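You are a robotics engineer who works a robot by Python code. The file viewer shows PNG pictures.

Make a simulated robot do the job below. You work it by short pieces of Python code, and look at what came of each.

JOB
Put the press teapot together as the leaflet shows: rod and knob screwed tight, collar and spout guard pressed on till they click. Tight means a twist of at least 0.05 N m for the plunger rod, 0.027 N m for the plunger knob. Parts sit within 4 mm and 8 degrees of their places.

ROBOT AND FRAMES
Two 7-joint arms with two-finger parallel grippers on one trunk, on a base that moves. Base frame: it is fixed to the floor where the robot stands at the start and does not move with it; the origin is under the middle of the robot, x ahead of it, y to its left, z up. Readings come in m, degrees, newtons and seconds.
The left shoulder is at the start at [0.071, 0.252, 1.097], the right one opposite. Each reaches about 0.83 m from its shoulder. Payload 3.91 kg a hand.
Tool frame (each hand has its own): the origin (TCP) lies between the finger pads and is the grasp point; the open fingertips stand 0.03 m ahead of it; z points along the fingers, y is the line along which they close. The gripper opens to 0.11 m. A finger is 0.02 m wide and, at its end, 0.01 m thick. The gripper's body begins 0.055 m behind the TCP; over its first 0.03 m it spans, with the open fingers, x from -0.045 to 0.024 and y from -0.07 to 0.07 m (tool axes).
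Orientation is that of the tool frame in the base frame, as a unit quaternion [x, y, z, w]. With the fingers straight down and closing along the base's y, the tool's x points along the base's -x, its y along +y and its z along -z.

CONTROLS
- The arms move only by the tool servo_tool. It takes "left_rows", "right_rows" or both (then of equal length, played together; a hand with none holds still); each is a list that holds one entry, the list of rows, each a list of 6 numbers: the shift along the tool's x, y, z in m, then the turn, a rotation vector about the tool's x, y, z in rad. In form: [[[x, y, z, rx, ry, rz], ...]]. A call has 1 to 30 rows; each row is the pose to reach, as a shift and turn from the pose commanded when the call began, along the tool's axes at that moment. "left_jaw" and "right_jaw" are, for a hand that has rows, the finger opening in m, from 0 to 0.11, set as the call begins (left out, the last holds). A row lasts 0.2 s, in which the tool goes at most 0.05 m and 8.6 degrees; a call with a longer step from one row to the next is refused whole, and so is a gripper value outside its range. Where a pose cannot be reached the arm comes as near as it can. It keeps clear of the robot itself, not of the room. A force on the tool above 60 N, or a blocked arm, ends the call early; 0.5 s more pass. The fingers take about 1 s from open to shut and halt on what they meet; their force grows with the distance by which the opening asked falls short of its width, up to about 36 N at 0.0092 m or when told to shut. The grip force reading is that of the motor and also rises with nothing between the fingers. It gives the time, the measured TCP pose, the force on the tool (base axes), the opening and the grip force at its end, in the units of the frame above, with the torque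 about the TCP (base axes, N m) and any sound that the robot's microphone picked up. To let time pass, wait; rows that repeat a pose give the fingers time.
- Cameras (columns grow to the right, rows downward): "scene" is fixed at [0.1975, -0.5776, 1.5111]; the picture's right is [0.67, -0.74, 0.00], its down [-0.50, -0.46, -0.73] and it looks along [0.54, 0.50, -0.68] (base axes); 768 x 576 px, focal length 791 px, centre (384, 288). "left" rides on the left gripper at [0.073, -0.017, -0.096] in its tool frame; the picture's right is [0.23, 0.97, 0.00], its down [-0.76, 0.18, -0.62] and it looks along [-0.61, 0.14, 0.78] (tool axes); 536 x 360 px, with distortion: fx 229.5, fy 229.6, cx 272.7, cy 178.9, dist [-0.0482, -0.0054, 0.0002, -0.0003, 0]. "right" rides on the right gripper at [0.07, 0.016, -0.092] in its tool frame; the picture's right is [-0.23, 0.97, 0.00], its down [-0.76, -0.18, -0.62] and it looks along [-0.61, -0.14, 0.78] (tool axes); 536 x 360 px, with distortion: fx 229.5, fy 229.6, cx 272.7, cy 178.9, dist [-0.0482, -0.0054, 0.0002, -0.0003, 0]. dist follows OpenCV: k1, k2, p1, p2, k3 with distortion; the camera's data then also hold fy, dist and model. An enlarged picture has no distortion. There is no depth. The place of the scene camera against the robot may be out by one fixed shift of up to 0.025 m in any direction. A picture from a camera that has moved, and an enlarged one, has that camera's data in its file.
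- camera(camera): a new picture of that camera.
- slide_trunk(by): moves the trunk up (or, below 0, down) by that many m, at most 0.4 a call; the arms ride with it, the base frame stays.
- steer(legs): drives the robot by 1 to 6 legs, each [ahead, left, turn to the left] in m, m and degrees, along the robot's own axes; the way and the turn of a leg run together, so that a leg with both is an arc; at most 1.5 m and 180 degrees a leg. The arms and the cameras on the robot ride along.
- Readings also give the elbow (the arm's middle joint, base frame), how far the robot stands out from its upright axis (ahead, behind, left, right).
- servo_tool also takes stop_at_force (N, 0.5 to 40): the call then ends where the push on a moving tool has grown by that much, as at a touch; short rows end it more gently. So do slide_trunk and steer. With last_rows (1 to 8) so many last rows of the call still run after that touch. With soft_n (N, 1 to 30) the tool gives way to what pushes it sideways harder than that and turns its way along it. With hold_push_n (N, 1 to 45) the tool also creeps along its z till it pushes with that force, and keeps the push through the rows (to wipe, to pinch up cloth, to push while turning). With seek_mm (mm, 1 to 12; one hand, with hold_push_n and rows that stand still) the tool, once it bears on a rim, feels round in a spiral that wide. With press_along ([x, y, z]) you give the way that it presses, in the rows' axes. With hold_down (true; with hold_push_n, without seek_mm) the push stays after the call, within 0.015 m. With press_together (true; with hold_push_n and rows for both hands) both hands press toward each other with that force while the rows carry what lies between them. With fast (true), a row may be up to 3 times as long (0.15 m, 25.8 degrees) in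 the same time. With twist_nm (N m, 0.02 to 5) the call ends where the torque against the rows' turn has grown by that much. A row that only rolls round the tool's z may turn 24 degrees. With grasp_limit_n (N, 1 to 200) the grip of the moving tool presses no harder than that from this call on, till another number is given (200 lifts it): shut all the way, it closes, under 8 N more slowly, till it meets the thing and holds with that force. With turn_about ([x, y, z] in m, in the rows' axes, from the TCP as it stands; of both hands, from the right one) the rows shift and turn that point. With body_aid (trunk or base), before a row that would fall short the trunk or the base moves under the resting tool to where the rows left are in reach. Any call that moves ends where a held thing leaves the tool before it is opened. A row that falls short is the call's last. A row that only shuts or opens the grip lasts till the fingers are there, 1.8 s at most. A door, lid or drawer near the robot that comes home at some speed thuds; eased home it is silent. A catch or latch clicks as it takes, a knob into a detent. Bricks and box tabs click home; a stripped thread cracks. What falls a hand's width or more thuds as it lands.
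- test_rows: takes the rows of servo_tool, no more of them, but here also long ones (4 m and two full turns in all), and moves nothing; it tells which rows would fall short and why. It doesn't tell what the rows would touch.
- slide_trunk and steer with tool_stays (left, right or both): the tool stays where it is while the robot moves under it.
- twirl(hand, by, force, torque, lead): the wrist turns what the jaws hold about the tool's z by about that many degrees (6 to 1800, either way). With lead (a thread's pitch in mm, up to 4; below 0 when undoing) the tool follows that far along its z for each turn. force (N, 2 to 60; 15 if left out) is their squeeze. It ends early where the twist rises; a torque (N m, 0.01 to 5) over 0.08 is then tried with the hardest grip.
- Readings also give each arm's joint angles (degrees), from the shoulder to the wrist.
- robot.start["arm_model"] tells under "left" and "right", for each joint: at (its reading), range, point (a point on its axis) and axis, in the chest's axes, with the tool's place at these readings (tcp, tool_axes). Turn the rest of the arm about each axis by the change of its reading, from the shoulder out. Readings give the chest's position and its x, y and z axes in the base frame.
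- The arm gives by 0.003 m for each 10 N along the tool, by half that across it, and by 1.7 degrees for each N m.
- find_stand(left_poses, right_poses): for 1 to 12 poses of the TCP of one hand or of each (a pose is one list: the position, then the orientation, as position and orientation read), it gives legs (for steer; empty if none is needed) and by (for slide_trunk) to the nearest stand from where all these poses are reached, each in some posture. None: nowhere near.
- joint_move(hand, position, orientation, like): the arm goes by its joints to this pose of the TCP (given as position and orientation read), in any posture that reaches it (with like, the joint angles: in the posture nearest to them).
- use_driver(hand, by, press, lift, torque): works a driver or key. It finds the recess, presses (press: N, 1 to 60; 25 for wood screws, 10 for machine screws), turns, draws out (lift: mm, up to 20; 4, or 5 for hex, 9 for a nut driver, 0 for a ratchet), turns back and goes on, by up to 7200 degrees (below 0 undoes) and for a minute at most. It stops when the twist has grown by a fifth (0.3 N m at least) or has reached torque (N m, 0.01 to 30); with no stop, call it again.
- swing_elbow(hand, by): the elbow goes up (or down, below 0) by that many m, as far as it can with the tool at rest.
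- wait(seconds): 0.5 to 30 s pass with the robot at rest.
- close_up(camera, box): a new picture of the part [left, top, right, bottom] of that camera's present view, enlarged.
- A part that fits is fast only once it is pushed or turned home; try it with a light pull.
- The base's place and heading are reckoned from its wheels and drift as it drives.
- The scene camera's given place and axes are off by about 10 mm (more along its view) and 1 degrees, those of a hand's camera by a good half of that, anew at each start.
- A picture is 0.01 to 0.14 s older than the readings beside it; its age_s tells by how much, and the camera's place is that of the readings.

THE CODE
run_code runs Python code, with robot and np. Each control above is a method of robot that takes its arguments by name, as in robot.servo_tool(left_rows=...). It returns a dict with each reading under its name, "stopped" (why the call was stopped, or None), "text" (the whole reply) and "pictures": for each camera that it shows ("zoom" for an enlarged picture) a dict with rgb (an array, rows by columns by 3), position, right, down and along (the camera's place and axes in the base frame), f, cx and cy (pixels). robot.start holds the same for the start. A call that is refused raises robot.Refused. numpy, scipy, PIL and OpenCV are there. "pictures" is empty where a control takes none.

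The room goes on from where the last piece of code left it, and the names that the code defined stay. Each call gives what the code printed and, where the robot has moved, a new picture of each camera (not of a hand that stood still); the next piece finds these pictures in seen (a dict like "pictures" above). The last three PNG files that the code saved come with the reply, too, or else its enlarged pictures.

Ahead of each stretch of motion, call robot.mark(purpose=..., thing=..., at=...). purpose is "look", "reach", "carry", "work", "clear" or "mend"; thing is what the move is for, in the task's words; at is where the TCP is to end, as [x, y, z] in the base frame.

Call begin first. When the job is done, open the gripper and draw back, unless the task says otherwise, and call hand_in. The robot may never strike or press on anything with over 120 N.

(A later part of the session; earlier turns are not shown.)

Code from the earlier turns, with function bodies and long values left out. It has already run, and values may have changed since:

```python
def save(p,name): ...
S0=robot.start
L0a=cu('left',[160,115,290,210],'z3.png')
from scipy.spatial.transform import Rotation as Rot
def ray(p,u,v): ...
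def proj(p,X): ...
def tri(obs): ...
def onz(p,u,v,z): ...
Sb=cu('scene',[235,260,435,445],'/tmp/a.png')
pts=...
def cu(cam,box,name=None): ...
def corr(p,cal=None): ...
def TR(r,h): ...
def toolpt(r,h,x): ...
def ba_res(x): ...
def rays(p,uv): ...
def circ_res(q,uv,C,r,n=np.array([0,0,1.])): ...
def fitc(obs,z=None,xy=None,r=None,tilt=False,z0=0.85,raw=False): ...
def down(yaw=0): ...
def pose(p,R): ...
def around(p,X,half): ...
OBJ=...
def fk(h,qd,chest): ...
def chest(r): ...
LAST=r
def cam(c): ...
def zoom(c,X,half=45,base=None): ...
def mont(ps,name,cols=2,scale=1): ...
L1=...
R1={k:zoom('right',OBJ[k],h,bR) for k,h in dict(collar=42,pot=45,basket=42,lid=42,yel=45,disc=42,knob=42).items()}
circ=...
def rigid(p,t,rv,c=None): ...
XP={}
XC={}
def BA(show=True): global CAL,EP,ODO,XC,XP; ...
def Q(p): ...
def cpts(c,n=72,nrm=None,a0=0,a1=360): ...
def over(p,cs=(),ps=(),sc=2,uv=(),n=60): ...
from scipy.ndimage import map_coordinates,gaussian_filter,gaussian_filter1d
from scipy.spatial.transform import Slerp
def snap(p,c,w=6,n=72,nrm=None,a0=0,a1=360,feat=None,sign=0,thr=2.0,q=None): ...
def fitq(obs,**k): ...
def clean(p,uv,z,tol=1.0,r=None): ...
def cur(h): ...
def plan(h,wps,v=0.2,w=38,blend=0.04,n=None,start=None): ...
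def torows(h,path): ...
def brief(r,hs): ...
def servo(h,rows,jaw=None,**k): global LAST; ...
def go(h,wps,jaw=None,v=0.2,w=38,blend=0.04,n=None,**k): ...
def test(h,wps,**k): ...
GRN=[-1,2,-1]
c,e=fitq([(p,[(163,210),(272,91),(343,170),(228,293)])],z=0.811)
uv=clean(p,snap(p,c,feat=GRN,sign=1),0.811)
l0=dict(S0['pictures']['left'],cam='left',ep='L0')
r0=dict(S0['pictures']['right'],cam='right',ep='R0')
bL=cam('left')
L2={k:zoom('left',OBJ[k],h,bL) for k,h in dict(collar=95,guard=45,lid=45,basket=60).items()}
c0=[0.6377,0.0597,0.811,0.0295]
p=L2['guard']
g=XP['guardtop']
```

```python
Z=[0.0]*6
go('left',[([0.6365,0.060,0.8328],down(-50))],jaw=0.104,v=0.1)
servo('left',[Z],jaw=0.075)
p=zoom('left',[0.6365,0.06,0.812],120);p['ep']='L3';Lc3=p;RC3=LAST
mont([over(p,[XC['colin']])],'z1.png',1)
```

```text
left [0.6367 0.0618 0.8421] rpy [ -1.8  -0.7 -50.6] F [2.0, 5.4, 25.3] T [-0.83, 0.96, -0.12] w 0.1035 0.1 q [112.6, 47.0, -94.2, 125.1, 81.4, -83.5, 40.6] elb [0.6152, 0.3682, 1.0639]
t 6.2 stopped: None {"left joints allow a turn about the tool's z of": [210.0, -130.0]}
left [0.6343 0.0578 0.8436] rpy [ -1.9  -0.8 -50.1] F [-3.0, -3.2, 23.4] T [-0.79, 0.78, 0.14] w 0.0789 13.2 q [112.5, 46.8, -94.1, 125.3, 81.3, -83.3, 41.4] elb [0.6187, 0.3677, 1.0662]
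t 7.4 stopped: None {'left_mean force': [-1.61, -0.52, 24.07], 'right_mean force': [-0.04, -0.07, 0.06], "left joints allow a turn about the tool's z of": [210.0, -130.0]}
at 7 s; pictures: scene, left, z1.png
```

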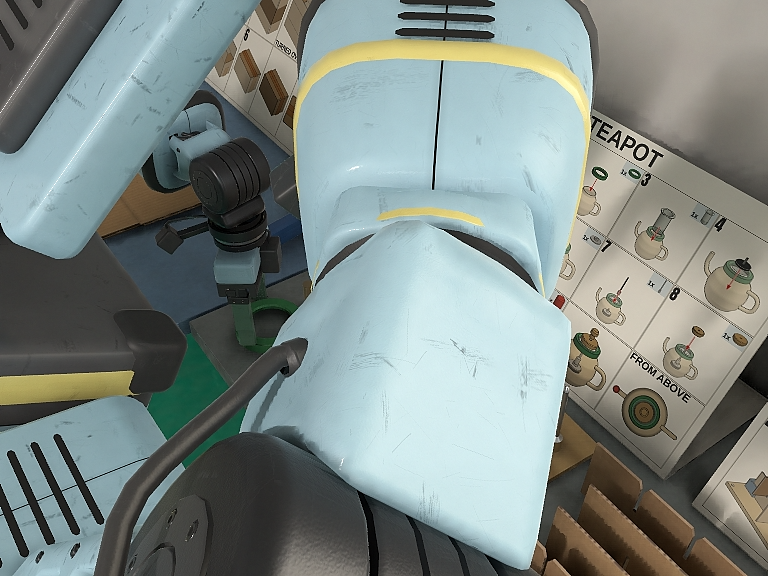

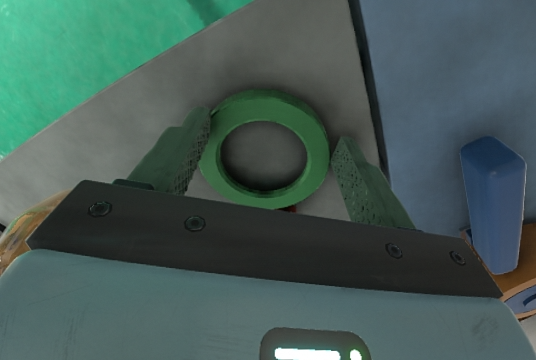

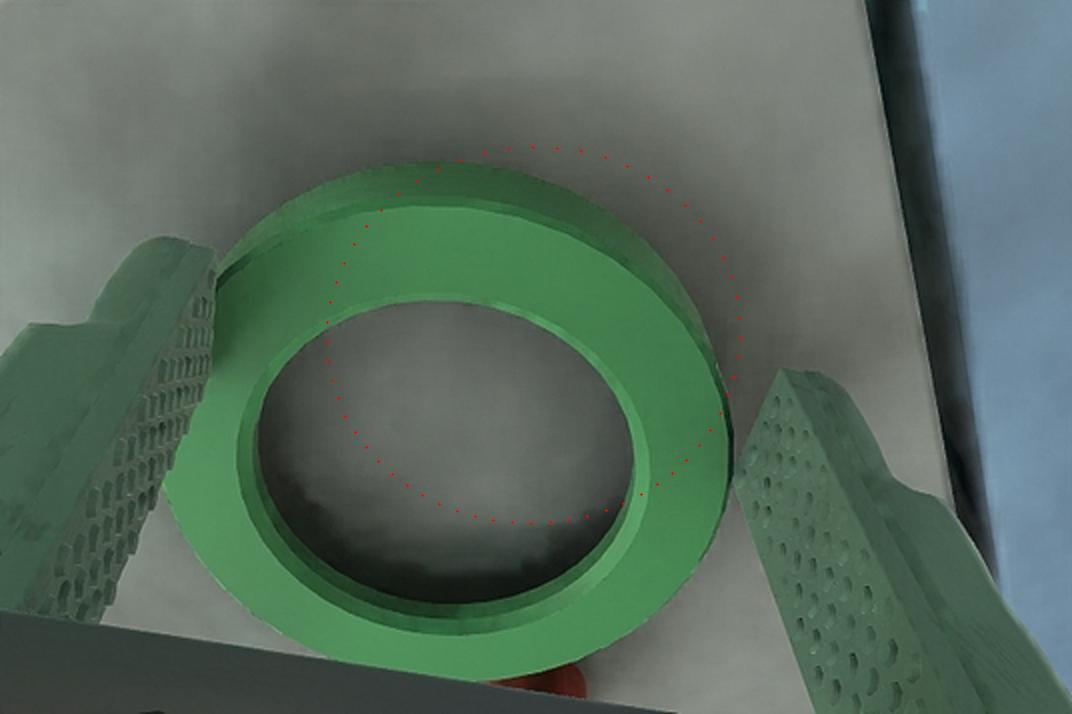

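```python
print(LAST['text'])
s1=cu('scene',[185,260,313,356],'z1.png');s1['ep']='S'
p=Lc3
uv=np.array([(258,440),(300,342),(445,300),(570,340),(634,460),(590,565),(460,604),(320,560)])/2
print(fitq([(p,uv)],r=0.0292,z0=0.81),fitq([(p,uv)],r=0.0292,z0=0.81,tilt=True))
pr=zoom('right',[0.6365,0.06,0.83],45);pr['ep']='R3'
P,R=cur('left');w=LAST['left_gripper_width']/2
tips=[P+R.apply([sx*0.01,sy*w,0.03]) for sx in(1,-1) for sy in (1,-1)]
print(np.array(tips))
mont([over(pr,[XC['colin']],tips)],'z2.png',1);mont([over(s1,[XC['colin']],tips,sc=1.3)],'z1.png',1);mont([over(p,[XC['colin']],tips+[XP['guardtop']])],'z3.png',1)
```

```text
time: 7.4
left_position: [0.6343, 0.0578, 0.8436]
left_orientation: [0.424, 0.906, -0.018, -0.001]
left_force: [-3.0, -3.2, 23.4]
left_mean force: [-1.61, -0.52, 24.07]
left_ft_torque: [-0.79, 0.78, 0.14]
left_gripper_width: 0.0789
left_gripper_force: 13.2
left_joint angles: [112.5, 46.8, -94.1, 125.3, 81.3, -83.3, 41.4]
left_elbow: [0.6187, 0.3677, 1.0662]
right_position: [0.4898, -0.3459, 1.1857]
right_orientation: [0.11, 0.994, 0.002, 0.001]
right_force: [-0.8, 0.4, -0.1]
right_mean force: [-0.04, -0.07, 0.06]
right_ft_torque: [-0.02, 0.02, 0.02]
right_gripper_width: 0.1101
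right_gripper_force: 0.1
right_joint angles: [20.6, 135.7, 44.0, 115.2, -37.5, 91.6, -131.6]
right_elbow: [0.2293, -0.5082, 1.3454]
left joints allow a turn about the tool's z of: [210.0, -130.0]
trunk travel left (down, up): [-0.361, 0.153]
robot x, y, heading: [0.2034, -0.0243, -12.5]
stands out: [0.457, 0.304, 0.539, 0.55]
chest position: [0.256, -0.0342, 1.1073]
chest axes: [[0.8464, -0.1885, -0.498], [0.2178, 0.976, 0.0007], [0.4859, -0.1091, 0.8672]]
(array([0.6447, 0.0375, 0.8088, 0.0292]), 1.78) (array([ 0.6437,  0.0383,  0.8111,  0.0292,  0.0123, -0.0677]), 0.97)
[[0.6577 0.0898 0.8122]
 [0.5971 0.0393 0.8148]
 [0.6705 0.0744 0.8124]
 [0.6099 0.0239 0.8151]]
at 7 s; pictures: z2.png, z1.png, z3.png
```

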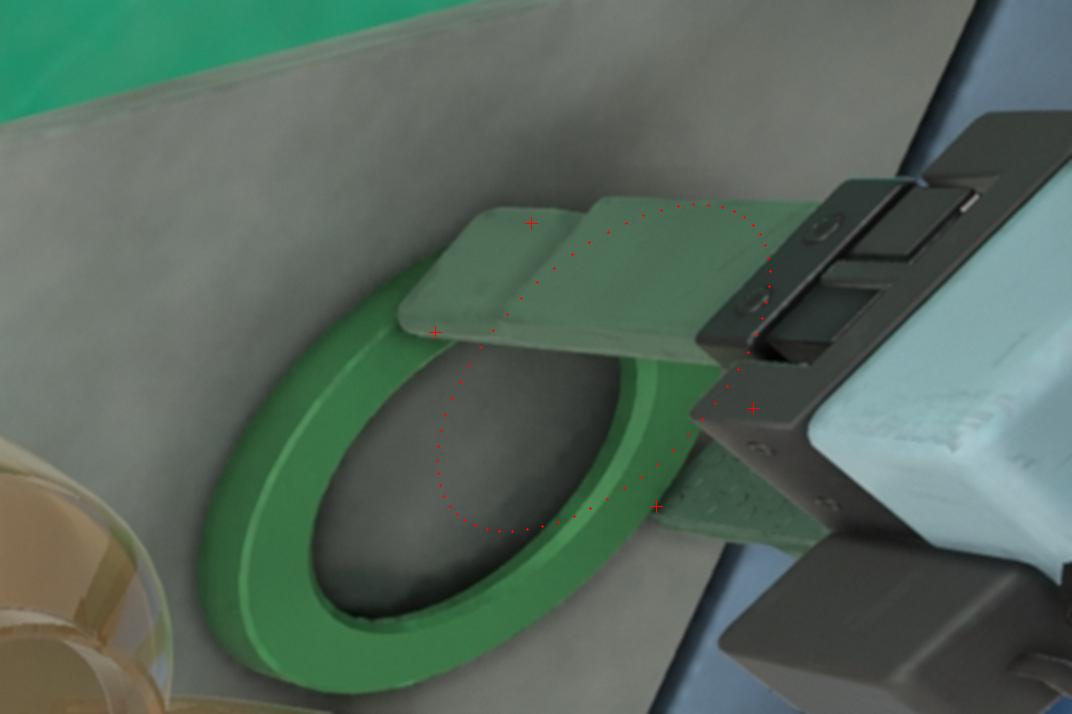

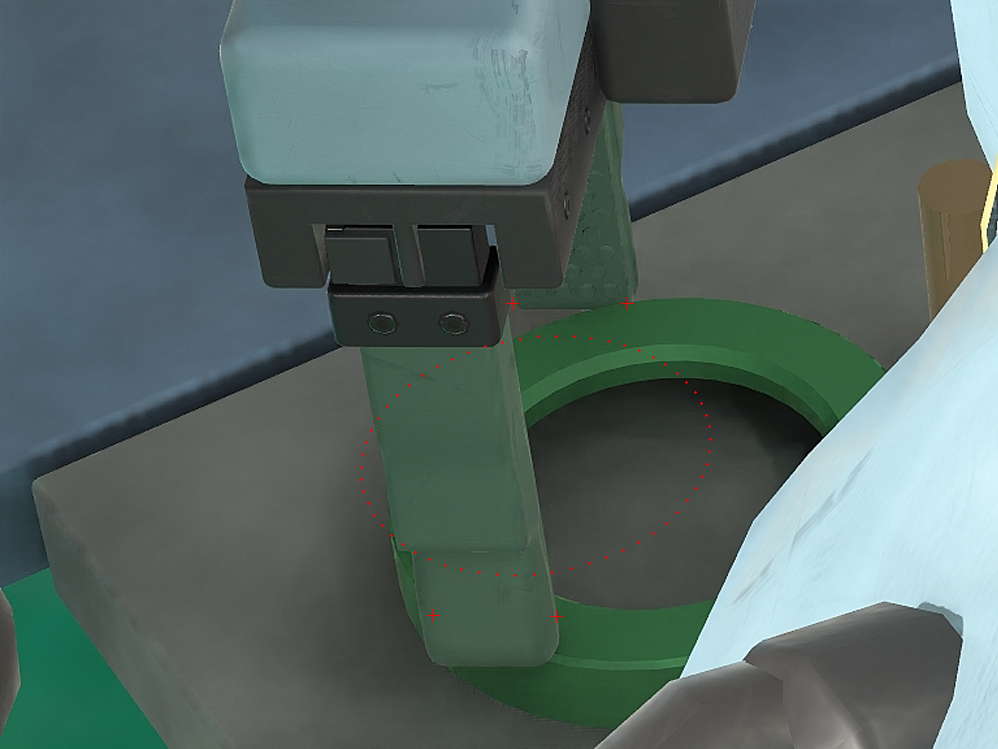

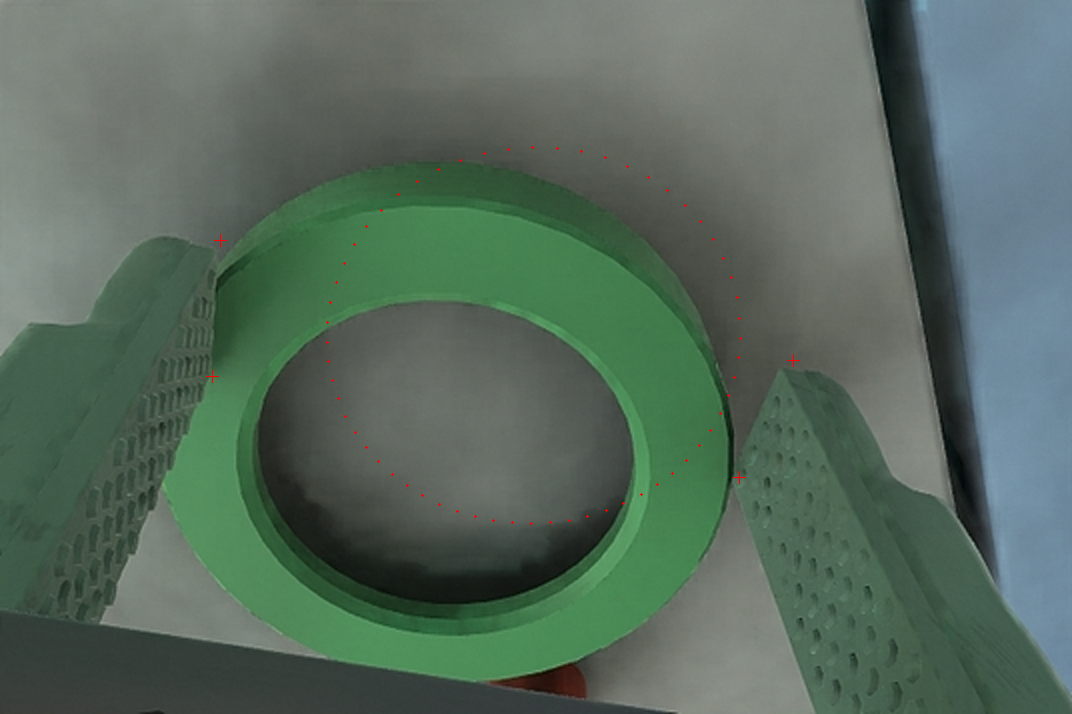

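```python
CMD={'left':(np.array([0.6366,0.0609,0.8331]),down(-50.2)),'right':(np.array([0.4907,-0.3449,1.1869]),down(-12.6))}
def torows(h,path):
    P0,R0=CMD[h]
    return [[float(x) for x in np.r_[R0.inv().apply(p-P0),(R0.inv()*R).as_rotvec()]] for p,R in path]
def servo(h,rows,jaw=None,**k):
    global LAST
    a={h+'_rows':[rows]}
    if jaw is not None:a[h+'_jaw']=jaw
    LAST=robot.servo_tool(**a,**k);brief(LAST,[h])
    P0,R0=CMD[h]
    if LAST['stopped'] or any(x in k for x in('hold_push_n','soft_n','turn_about')): CMD[h]=cur(h)
    else: CMD[h]=(P0+R0.apply(rows[-1][:3]),R0*Rot.from_rotvec(rows[-1][3:]))
    print('  off cmd mm',((cur(h)[0]-CMD[h][0])*1000).round(1))
    return LAST
def go(h,wps,jaw=None,v=0.2,w=38,blend=0.04,n=None,**k):
    return servo(h,torows(h,plan(h,wps,v,w,blend,n,start=CMD[h])),jaw,**k)
def test(h,wps,**k):
    rows=torows(h,plan(h,wps,start=CMD[h],**k));print(len(rows),robot.test_rows(**{h+'_rows':[rows]})['text'])
robot.mark(purpose='mend',thing='collar',at=[0.644,0.038,0.858])
go('left',[([0.6366,0.0609,0.858],down(-50))],v=0.1,n=3)
go('left',[([0.644,0.038,0.858],down(-70))],jaw=0.11,v=0.1)
p=zoom('left',[0.644,0.038,0.812],120);p['ep']='L4';Lc4=p
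uv=clean(p,snap(p,[0.644,0.038,0.8103,0.0292],feat=GRN,sign=1,w=15),0.8103)
c,e=fitq([(p,uv)],z=0.8103);print(c,e,len(uv))
P,R=cur('left');w=LAST['left_gripper_width']/2
mont([over(p,[c],[P+R.apply([sx*0.01,sy*w,0.03]) for sx in(1,-1) for sy in (1,-1)]+[XP['guardtop']])],'z1.png',1)
```

```text
left [0.6356 0.0608 0.8598] rpy [ -0.1  -0.2 -50.3] F [-0.3, 0.8, 1.0] T [0.01, 0.03, 0.04] w 0.075 0.1 q [115.7, 46.4, -94.5, 126.2, 82.9, -85.5, 42.5] elb [0.6213, 0.37, 1.0745]
t 8.4 stopped: None {"left joints allow a turn about the tool's z of": [210.0, -130.0]}
  off cmd mm [-1.  -0.1  1.8]
left [0.6446 0.0371 0.8562] rpy [ -0.   -0.2 -70.4] F [0.4, -0.6, 0.4] T [0.02, 0.01, 0.0] w 0.11 0.0 q [115.5, 41.7, -94.3, 122.2, 83.3, -85.6, 23.1] elb [0.6332, 0.3441, 1.0729]
t 9.8 stopped: None {"left joints allow a turn about the tool's z of": [190.0, -150.0]}
  off cmd mm [ 0.6 -0.9 -1.8]
[0.6467 0.0367 0.8103 0.0287] 0.51 50
at 10 s; pictures: scene, left, z1.png
```

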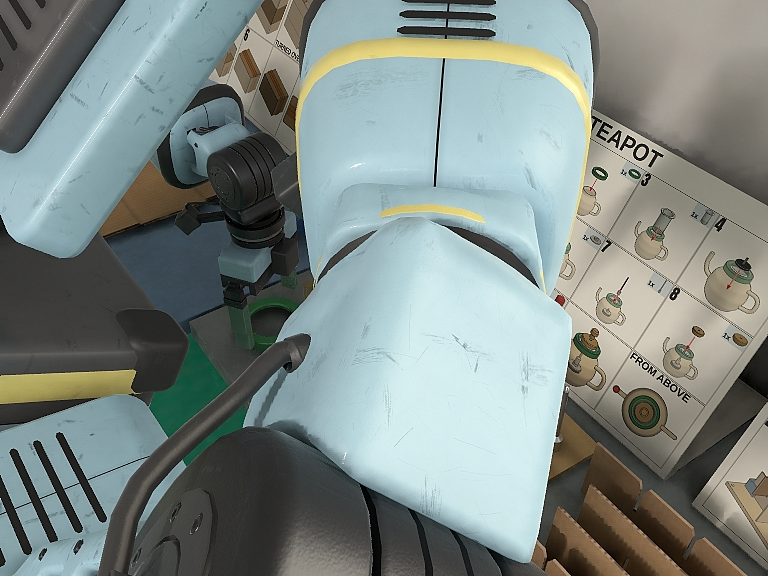

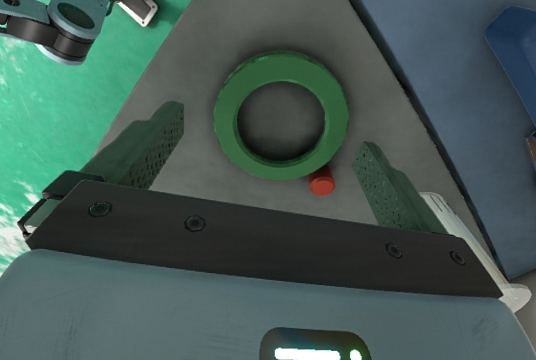

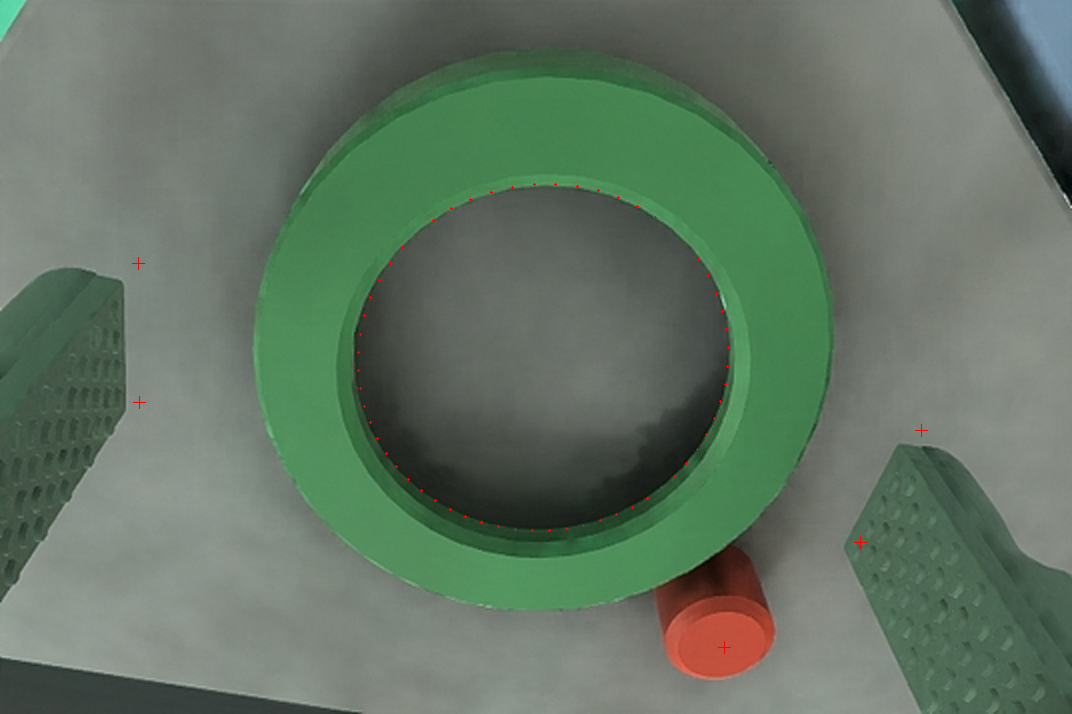

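```python
import time
MOUNT={}
def camR(p):
    U,_,Vt=np.linalg.svd(np.c_[p['right'],p['down'],p['along']]);return Rot.from_matrix(U@Vt)
for h in('left','right'):
    P,R=TR(S0,h);p=S0['pictures'][h];MOUNT[h]=(R.inv().apply(p['position']-P),R.inv()*camR(p));print(MOUNT[h][0],MOUNT[h][1].as_matrix().T)
def tp(p):
    t,Rm=MOUNT[p['cam']];R=camR(p)*Rm.inv();return p['position']-R.apply(t),R
def rpy(R): return (R*down(0).inv()).as_euler('xyz',degrees=True).round(2)
for nm,p in (('callend',dict(LAST['pictures'].get('left',Lc4),cam='left')),('Lc4',Lc4),('seen',dict(seen['left'],cam='left')),('now',cam('left')),('L2c',L2['collar']),('L2g',L2['guard']),('L2b',L2['basket']),('L1',L1['collar'])):
    P,R=tp(p);print(nm,P,rpy(R),p['age_s'])
print(robot.camera(camera='left')['text'],robot.camera(camera='left')['taken'])
p=zoom('left',[0.644,0.038,0.812],120);p['ep']='L4';Lc4=p
uv=clean(p,snap(p,[0.645,0.037,0.8103,0.0292],feat=GRN,sign=1,w=10),0.8103)
print(fitq([(p,uv)],z=0.8103),len(uv))
```

```text
[ 0.0741 -0.0154 -0.0965] [[ 0.2278  0.9737  0.002 ]
 [-0.7621  0.1795 -0.622 ]
 [-0.606   0.1402  0.783 ]]
[ 0.0698  0.0152 -0.0914] [[-0.2266  0.974  -0.    ]
 [-0.7601 -0.1769 -0.6253]
 [-0.6091 -0.1417  0.7804]]
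callend [0.6433 0.0343 0.8564] [  0.13  -0.11 -70.35] 0.031
Lc4 [0.6433 0.0343 0.8564] [  0.13  -0.11 -70.35] 0.031
seen [0.6433 0.0343 0.8564] [  0.13  -0.11 -70.35] 0.031
now [0.6433 0.0343 0.8564] [  0.13  -0.11 -70.35] 0.031
L2c [0.6368 0.0566 0.8852] [  0.09  -0.14 -49.91] 0.055
L2g [0.6368 0.0566 0.8852] [  0.09  -0.14 -49.91] 0.055
L2b [0.6368 0.0566 0.8852] [  0.09  -0.14 -49.91] 0.055
L1 [ 0.6342 -0.0651  1.1718] [  0.16  -0.09 -12.55] 0.028
taken 
(array([0.6466, 0.0367, 0.8103, 0.0288]), 0.47) 49
at 10 s; pictures: 091_zoom.png
```

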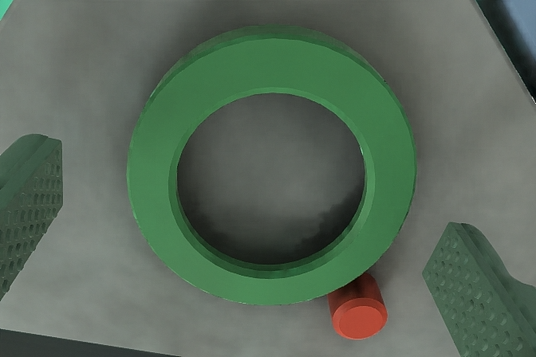

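```python
MOUNT['left']=(np.array([0.0730,-0.0171,-0.096]),down(0).inv()*camR(S0['pictures']['left']))
a=np.arctan2(0.2266,0.974);ce,se=0.6238,0.7816
MOUNT['right']=(np.array([0.0700,0.0163,-0.092]),Rot.from_matrix(np.array([[-np.sin(a),np.cos(a),0],[-se*np.cos(a),-se*np.sin(a),-ce],[-ce*np.cos(a),-ce*np.sin(a),se]]).T))
def cur(h): return tp(cam(h))
def brief(r,hs):
    for h in hs:
        P,R=cur(h)
        print(h,P,'read-cam mm',((r[h+'_position']-P)*1000).round(1),'rpy',rpy(R),'F',r[h+'_force'],'T',r[h+'_ft_torque'],'w',r[h+'_gripper_width'],r[h+'_gripper_force'],'q',r[h+'_joint angles'],'elb',r[h+'_elbow'])
    print('  t',r['time'],'stopped:',r['stopped'],{k:v for k,v in r.items() if k not in S0})
CMD['left']=cur('left');CMD['right']=cur('right');print(CMD['left'][0],rpy(CMD['left'][1]),CMD['right'][0],rpy(CMD['right'][1]))
g=zoom('left',XP['guardtop'],45);g['ep']='L4';Lg4=g;save(g,'z1.png')
robot.mark(purpose='reach',thing='collar',at=[0.646,0.037,0.833])
r=go('left',[([0.6460,0.0372,0.8330],down(-70))],v=0.05,stop_at_force=4)
```

```text
[0.6443 0.0358 0.8569] [  0.02  -0.11 -70.35] [ 0.4912 -0.3445  1.1848] [ -0.01   0.   -12.61]
left [0.6452 0.038  0.8332] read-cam mm [-0.3  0.9  0.9] rpy [  0.07  -0.03 -69.74] F [-0.2, 0.0, 0.5] T [0.01, 0.01, -0.02] w 0.11 0.1 q [114.0, 41.7, -96.9, 121.3, 80.5, -83.1, 23.3] elb [0.6313, 0.3464, 1.067]
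  t 11.4 stopped: None {"left joints allow a turn about the tool's z of": [190.0, -150.0]}
  off cmd mm [-0.8  0.8  0.2]
at 11 s; pictures: scene, left, z1.png
```

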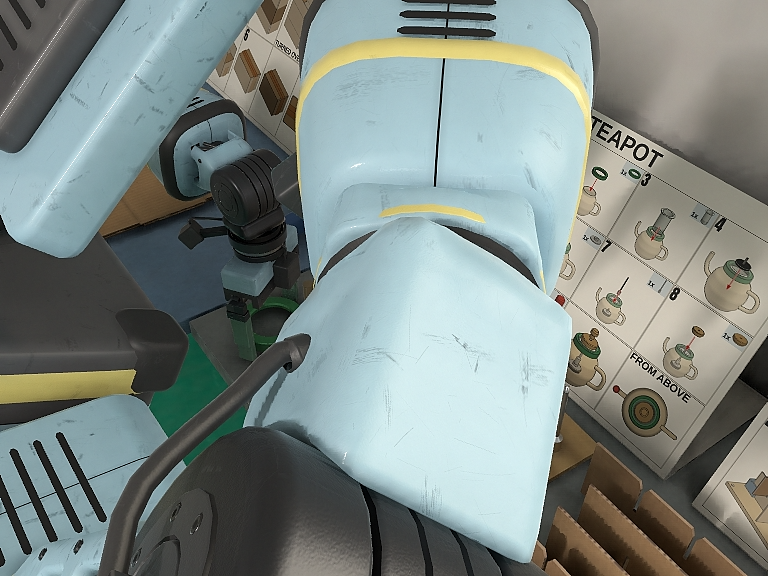

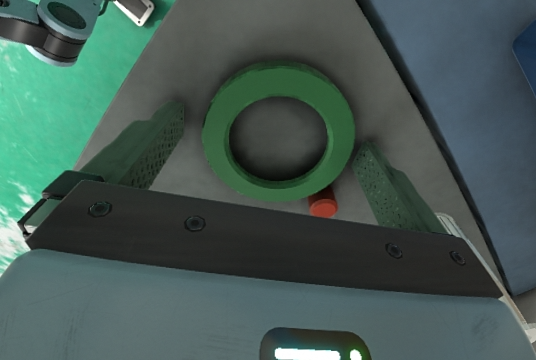

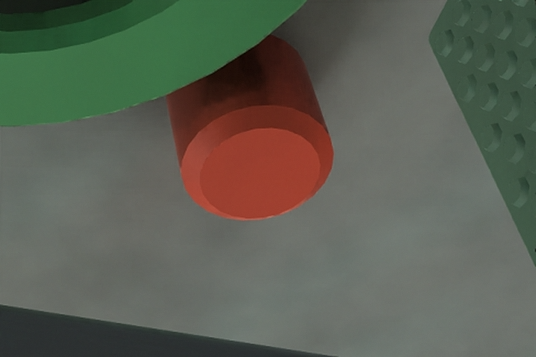

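```python
def colfit(p,c0,z):
    uv=clean(p,snap(p,[c0[0],c0[1],z,0.029],feat=GRN,sign=1,w=10),z);return fitq([(p,uv)],z=z),len(uv)
p=zoom('left',[0.646,0.037,0.812],120);p['ep']='L5';Lc5=p
print(colfit(p,[0.646,0.037],0.8103))
g=zoom('left',XP['guardtop'],45);g['ep']='L5';Lg5=g
r=servo('left',[Z],jaw=0.0)
p=zoom('left',[0.646,0.037,0.812],120);Lc6=p
(c,e),n=colfit(p,[0.646,0.037],0.8103);print(c,e,n)
P,R=cur('left');COLT=R.inv().apply(c[:3]-P);print('collar in tool',COLT)
mont([over(g,[],[XP['guardtop']],sc=1),over(p,[c],sc=1)],'z1.png')
```

```text
((array([0.6461, 0.0373, 0.8103, 0.0283]), 0.53), 46)
left [0.6453 0.0381 0.8332] read-cam mm [-0.5  0.8  1. ] rpy [  0.02  -0.04 -69.76] F [0.5, 0.0, 0.3] T [-0.02, 0.01, 0.03] w 0.0887 36.0 q [114.0, 41.7, -96.9, 121.3, 80.6, -83.0, 23.2] elb [0.6313, 0.3464, 1.067]
  t 12.6 stopped: None {'left_mean force': [0.09, -0.07, -0.11], 'right_mean force': [-0.1, -0.03, -0.08], "left joints allow a turn about the tool's z of": [190.0, -150.0]}
  off cmd mm [-0.7  0.9  0.2]
[0.6443 0.0364 0.8103 0.0284] 0.5 44
collar in tool [-0.0012 -0.0015  0.0229]
at 13 s; pictures: scene, left, z1.png
```

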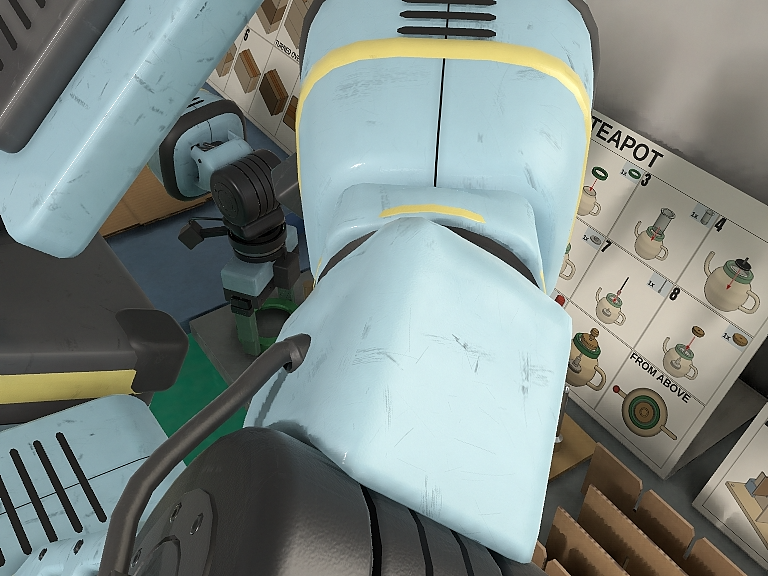

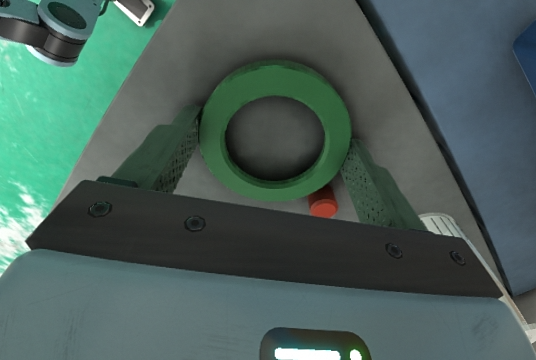

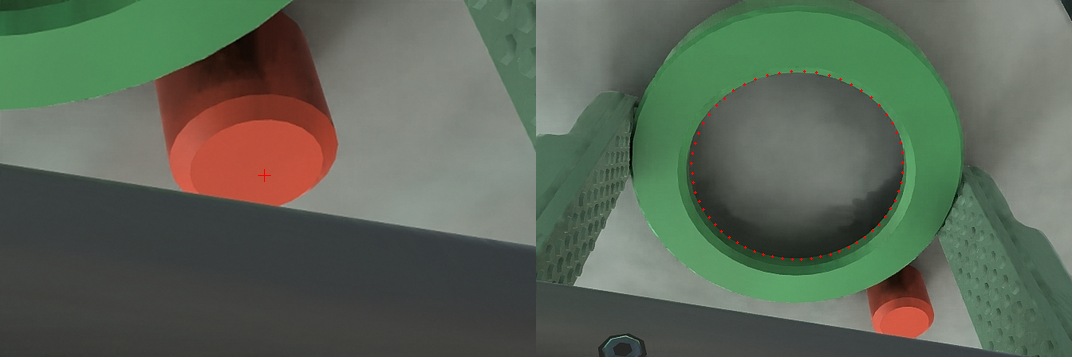

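```python
robot.mark(purpose='carry',thing='collar',at=[0.624,-0.1217,0.945])
r=go('left',[([0.646,0.040,0.985],None),([0.624,-0.1212,0.975],down(-70))],v=0.18)
bL=cam('left');bR=cam('right')
L6={k:zoom('left',X,h,bL) for k,(X,h) in dict(pot=([0.624,-0.1217,0.93],110),spout=(XP['spouttip'],45),grey=(XP['grey'],45),knob=(XP['knobtop'],45)).items()}
for p in L6.values():p['ep']='L6'
R6=zoom('right',[0.624,-0.1217,0.93],55,bR);R6['ep']='R1'
P,R=cur('left');cc=P+R.apply([-0.001,0,0.0338])
mont([over(L6['pot'],[XC['potrim'],[*cc,0.044]])],'z1.png',1);mont([over(R6,[XC['potrim'],[*cc,0.044]])],'z2.png',1)
mont([over(L6[k],[],[XP['spouttip'],XP['grey'],XP['knobtop']],sc=1) for k in('spout','grey','knob')],'z3.png')
print(tp(R6)[0],tp(R1['pot'])[0])
```

```text
left [ 0.6231 -0.1196  0.9738] read-cam mm [-0.8 -0.1  0.1] rpy [  0.02  -0.08 -69.77] F [0.5, -0.3, -0.2] T [0.0, 0.02, 0.01] w 0.0887 36.0 q [127.7, 13.8, -86.8, 103.0, 98.5, -93.2, 32.5] elb [0.662, 0.1857, 1.1462]
  t 15.2 stopped: None {"left joints allow a turn about the tool's z of": [200.0, -140.0]}
  off cmd mm [-0.9  1.6 -1.2]
[ 0.4913 -0.3445  1.1847] [ 0.4905 -0.3458  1.1849]
at 15 s; pictures: scene, left, z1.png, z2.png, z3.png
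```

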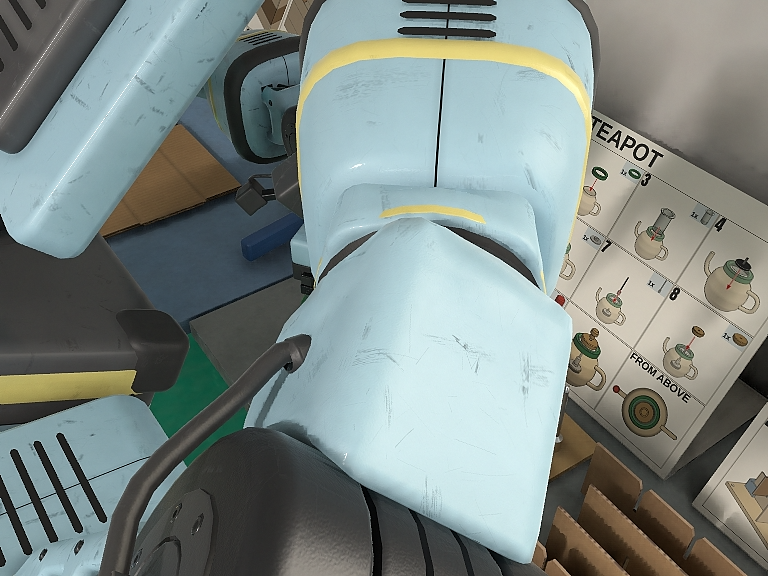

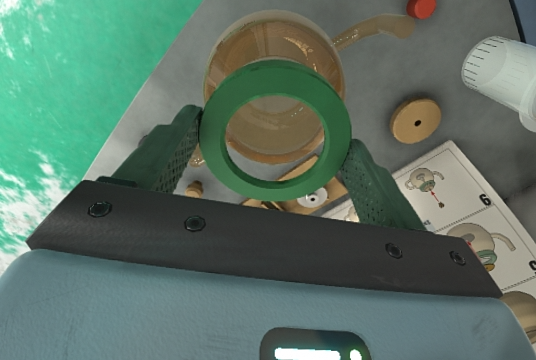

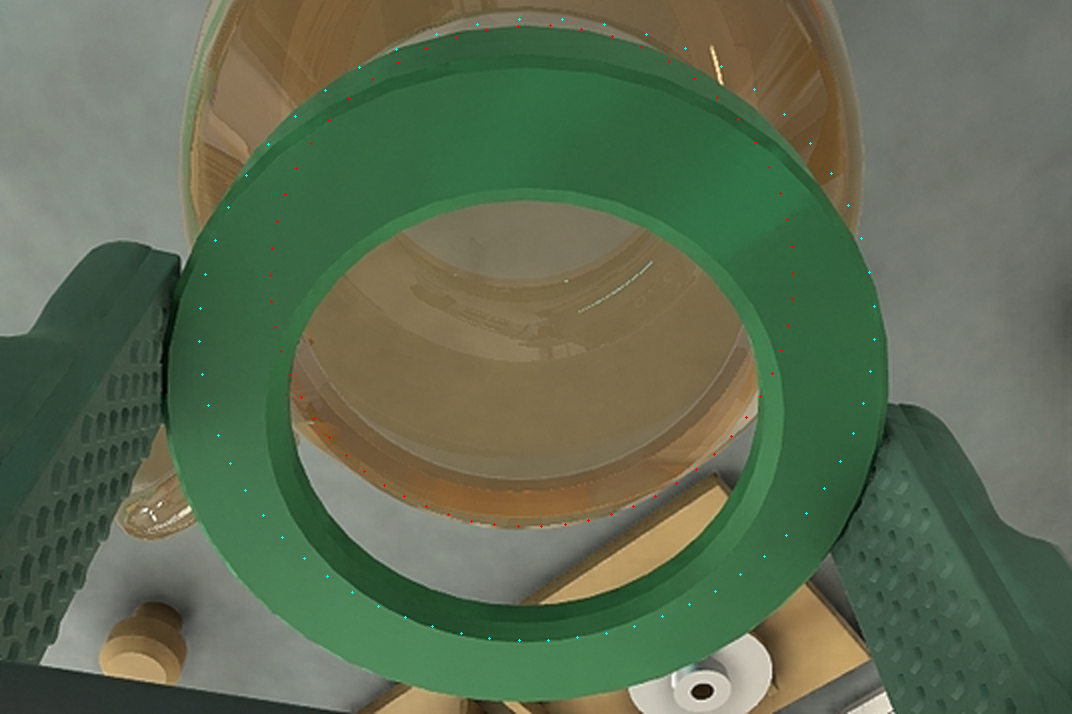

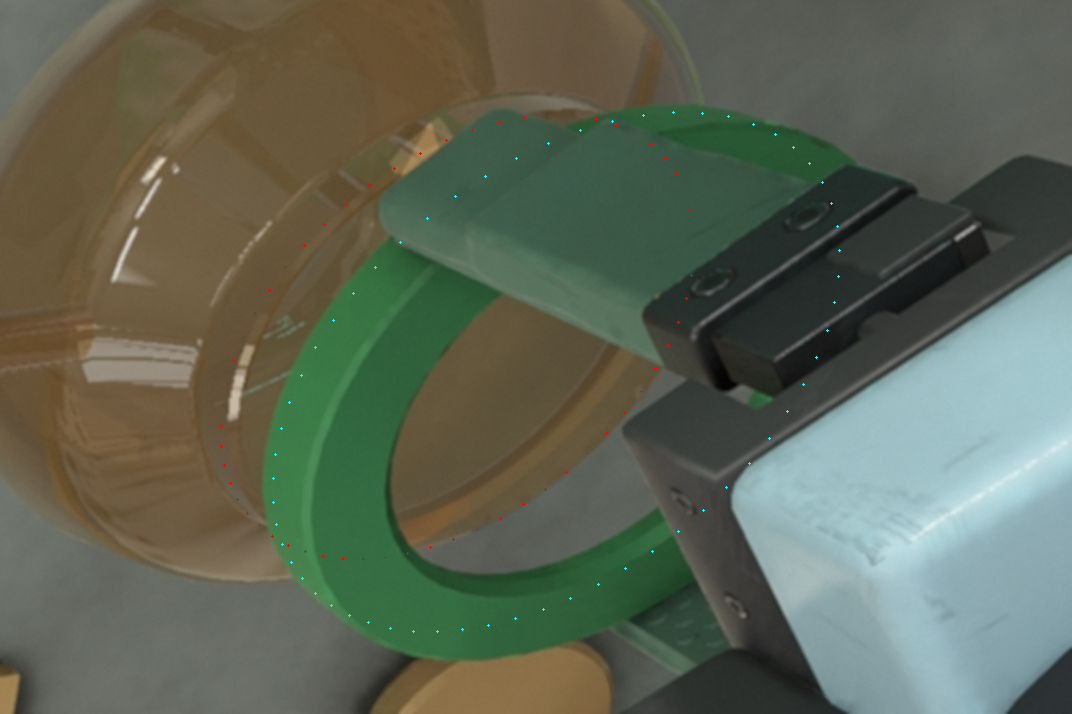

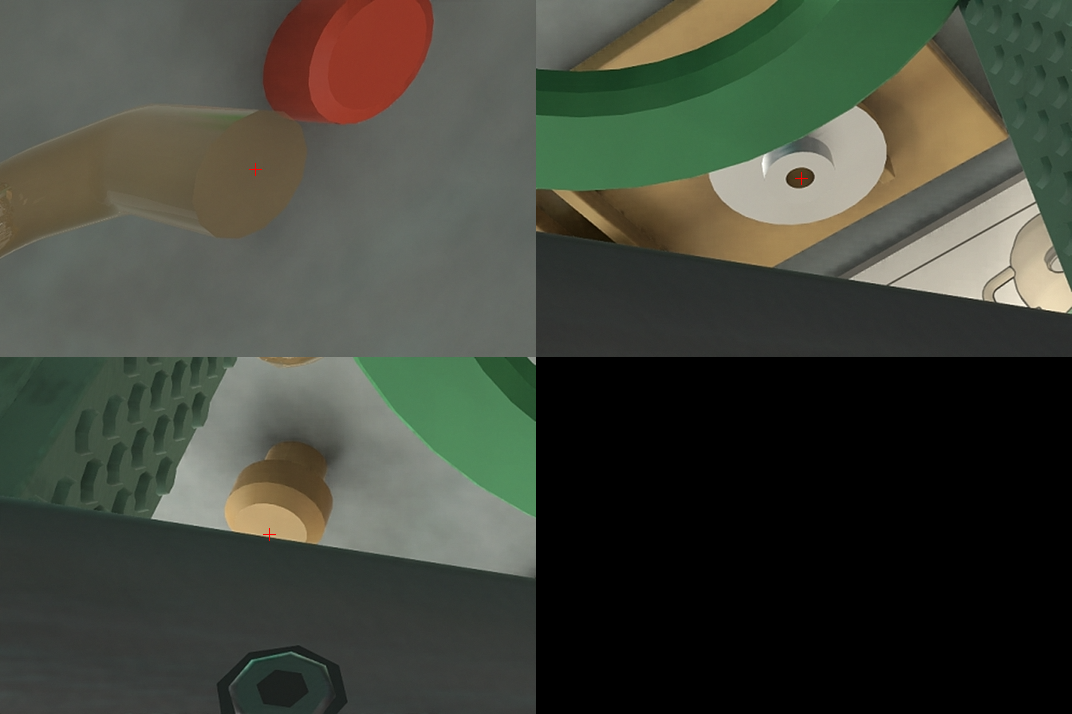

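```python
import inspect
R6['ep']='R6'
R6x={k:zoom('right',XP[k],42,bR) for k in('guardtop','studtip','yel','spouttip')}
for p in R6x.values():p['ep']='R6'
L6.update({k:zoom('left',X,50,bL) for k,X in dict(lid=XP['lidhole']).items()});L6['lid']['ep']='L6'
mont([over(p,[],[XP[k] for k in('guardtop','studtip','yel','spouttip','lidhole')],sc=1) for p in (R6x['guardtop'],R6x['studtip'],R6x['yel'],L6['lid'])],'z1.png')
zc=P[2]-0.0338
p=L6['pot']
for nm,z,uv in (('top inner',zc+0.0165,[(266,420),(525,187),(786,430),(525,641),(340,262),(712,262)]),('bot',zc,[(525,27),(360,72),(270,150),(690,70),(790,160)]),('top outer',zc+0.015,[(167,380),(887,400),(520,700),(275,612),(790,605)])):
    print(nm,fitq([(p,np.array(uv)/2)],z=z))
uv=snap(p,XC['potrim'],w=3,a0=-115,a1=-25,n=24);print('rim',fitq([(p,uv)],z=XC['potrim'][2],r=XC['potrim'][3]));RIM6=uv
p=R6
for nm,z,uv in (('bot',zc,[(263,490),(283,385),(330,305),(380,247),(600,118),(680,104),(760,118)]),):
    print('R',nm,fitq([(p,np.array(uv)/2)],z=z))
print('R rim',fitq([(p,np.array([(228,420),(243,345),(430,550),(525,507),(610,435),(352,205)])/2)],z=XC['potrim'][2],r=XC['potrim'][3]))
```

```text
top inner (array([ 0.6218, -0.1211,  0.9565,  0.0308]), 1.06)
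bot (array([ 0.6208, -0.1194,  0.94  ,  0.0407]), 0.09)
top outer (array([ 0.6223, -0.1213,  0.955 ,  0.0431]), 1.01)
rim (array([ 0.623 , -0.1225,  0.913 ,  0.0396]), 0.56)
R bot (array([ 0.6226, -0.121 ,  0.94  ,  0.0449]), 0.5)
R rim (array([ 0.6245, -0.1204,  0.913 ,  0.0396]), 0.41)
at 15 s; pictures: z1.png
```

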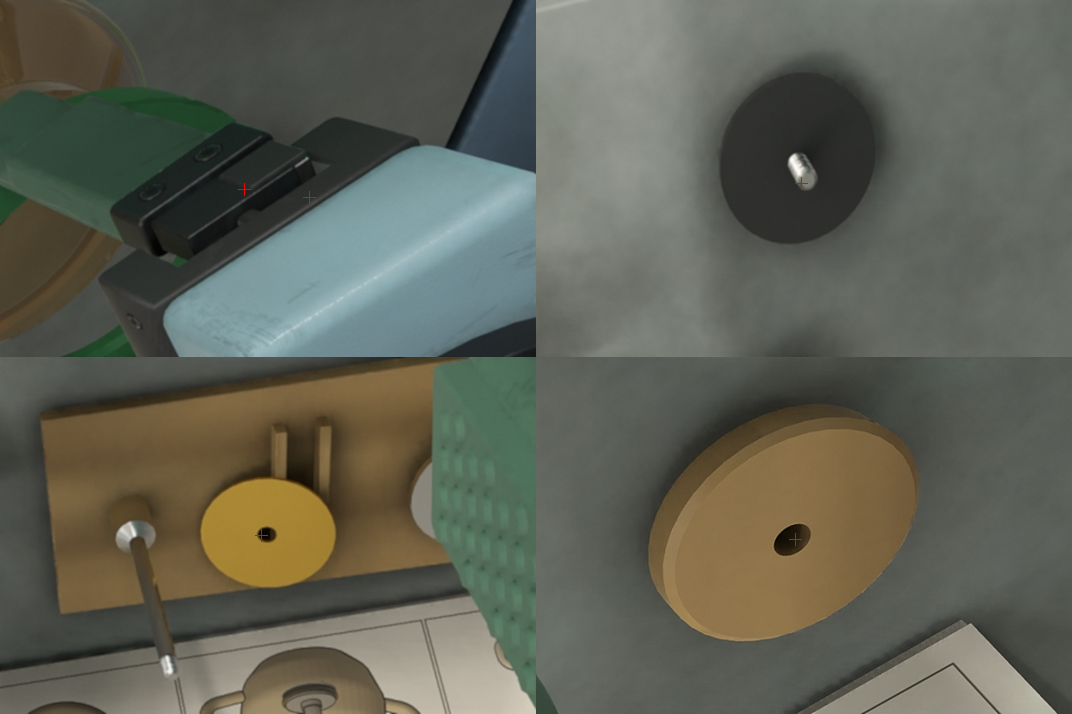

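```python
def rel(h,ds,**k):
    P0,R0=CMD[h];return go(h,[(P0+np.array(d),None) for d in ds],**k)
r=rel('left',[[0.001,-0.0003,-0.015],[0.001,-0.0003,-0.040]],v=0.025,blend=0.003,stop_at_force=5)
print(r['text'])
p=zoom('right',[0.624,-0.1217,0.91],50);p['ep']='R6'
mont([over(p,[XC['potrim']])],'z1.png',1)
```

```text
left [ 0.6245 -0.12    0.9494] read-cam mm [1.6 1.6 0.5] rpy [ -0.13  -0.04 -69.87] F [0.7, 0.0, 0.6] T [0.0, 0.05, -0.04] w 0.0887 36.2 q [125.9, 14.1, -89.0, 103.3, 96.2, -91.0, 32.2] elb [0.6607, 0.1841, 1.1286]
  t 17.4 stopped: stopped in row 9 (left hand): the force on the tool changed by as much as was asked; the commanded pose now lies on the row's line, as far along as the tool got {"left joints allow a turn about the tool's z of": [200.0, -140.0], 'stopped in row 9 (left hand)': "the force on the tool changed by as much as was asked; the commanded pose now lies on the row's line, as far along as the tool got"}
  off cmd mm [0. 0. 0.]
time: 17.4
left_position: [0.6261, -0.1184, 0.9499]
left_orientation: [0.572, 0.821, -0.002, -0.001]
left_force: [0.7, 0.0, 0.6]
left_ft_torque: [0.0, 0.05, -0.04]
left_gripper_width: 0.0887
left_gripper_force: 36.2
left_joint angles: [125.9, 14.1, -89.0, 103.3, 96.2, -91.0, 32.2]
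left_elbow: [0.6607, 0.1841, 1.1286]
right_position: [0.4904, -0.3447, 1.1859]
right_orientation: [0.11, 0.994, 0.001, 0.001]
right_force: [0.1, -0.4, 0.2]
right_ft_torque: [0.01, 0.01, -0.01]
right_gripper_width: 0.1101
right_gripper_force: 0.0
right_joint angles: [20.8, 135.7, 44.1, 115.0, -37.4, 91.8, -131.6]
right_elbow: [0.2293, -0.5082, 1.3454]
left joints allow a turn about the tool's z of: [200.0, -140.0]
trunk travel left (down, up): [-0.361, 0.154]
robot x, y, heading: [0.2034, -0.0243, -12.5]
stands out: [0.493, 0.304, 0.355, 0.549]
chest position: [0.2576, -0.0335, 1.1062]
chest axes: [[0.8451, -0.1885, -0.5002], [0.2177, 0.976, 0.0], [0.4882, -0.1089, 0.8659]]
stopped in row 9 (left hand): the force on the tool changed by as much as was asked; the commanded pose now lies on the row's line, as far along as the tool got
at 17 s; pictures: scene, left, z1.png
```

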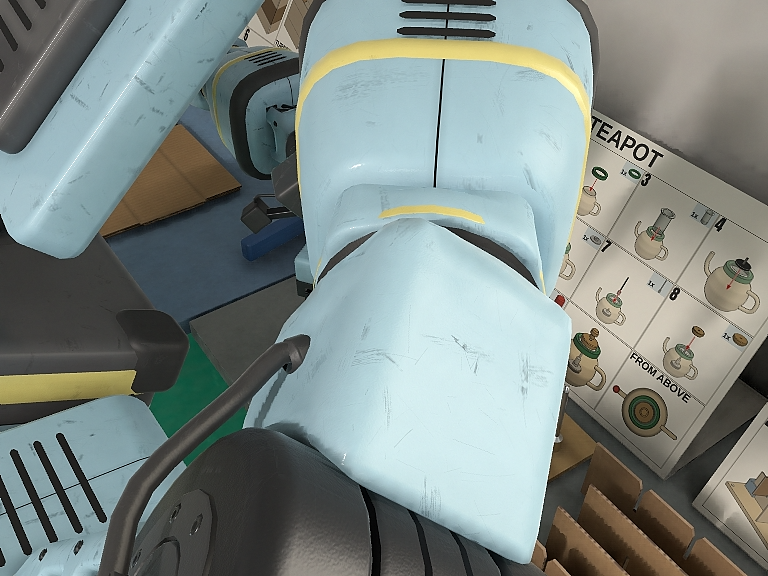

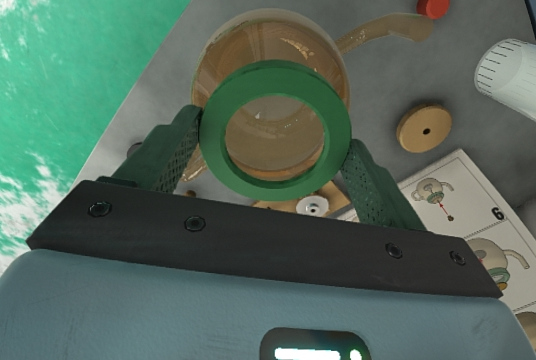

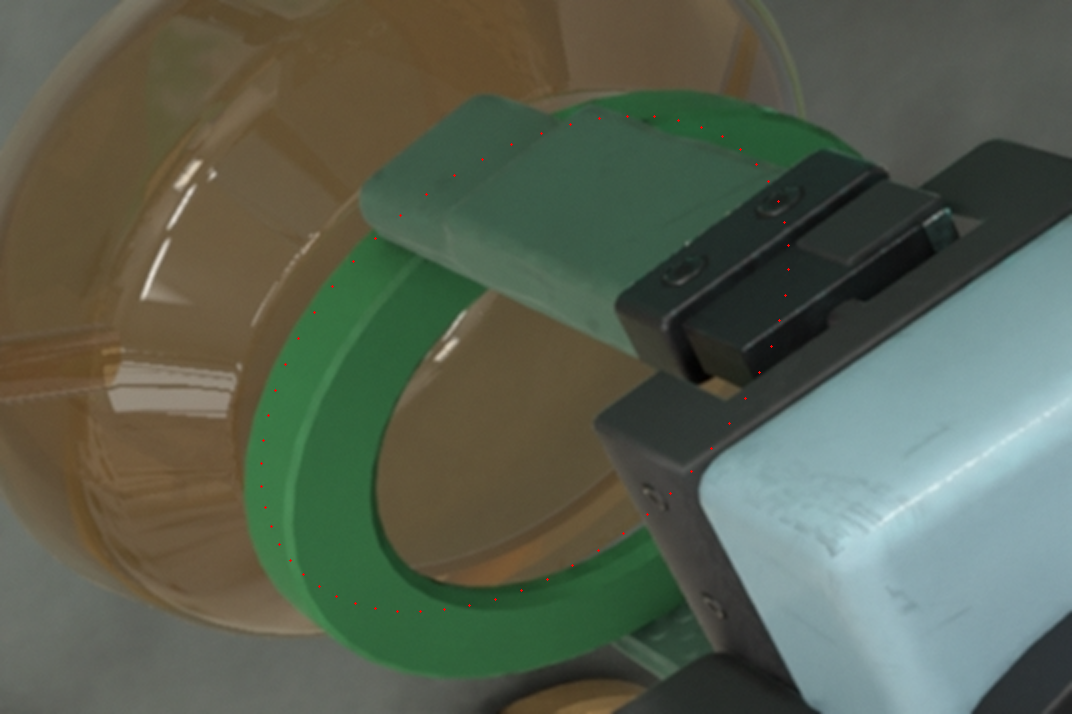

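```python
pR=p;pL=zoom('left',[0.624,-0.1217,0.925],110);pL['ep']='L7'
P,R=cur('left')
for nm,p,a in (('L',pL,(-100,-40)),('R',pR,(0,60))):
    uv=snap(p,[0.6235,-0.1215,0.9145,0.0445],w=7,feat=GRN,sign=-1,a0=(60 if nm=='L' else 150),a1=(160 if nm=='L' else 310),n=40)
    if nm=='R': uv=uv[(uv[:,1]>120)|((uv[:,0]>290)&(uv[:,1]<56))]
    uv=clean(p,uv,0.9145,r=0.0445)
    print(nm,'bottom',fitq([(p,uv)],z=0.9145),fitq([(p,uv)],z=0.9145,r=0.0445));p['uv']=uv
mont([over(pL,[XC['potrim']],uv=pL['uv'])],'z1.png',1);mont([over(pR,[],uv=pR['uv'])],'z2.png',1)
```

```text
L bottom (array([ 0.6238, -0.1222,  0.9145,  0.0439]), 0.3) (array([ 0.6241, -0.1229,  0.9145,  0.0445]), 0.37)
R bottom (array([ 0.6257, -0.1203,  0.9145,  0.0444]), 0.15) (array([ 0.6257, -0.1203,  0.9145,  0.0445]), 0.16)
at 17 s; pictures: z1.png, z2.png
```

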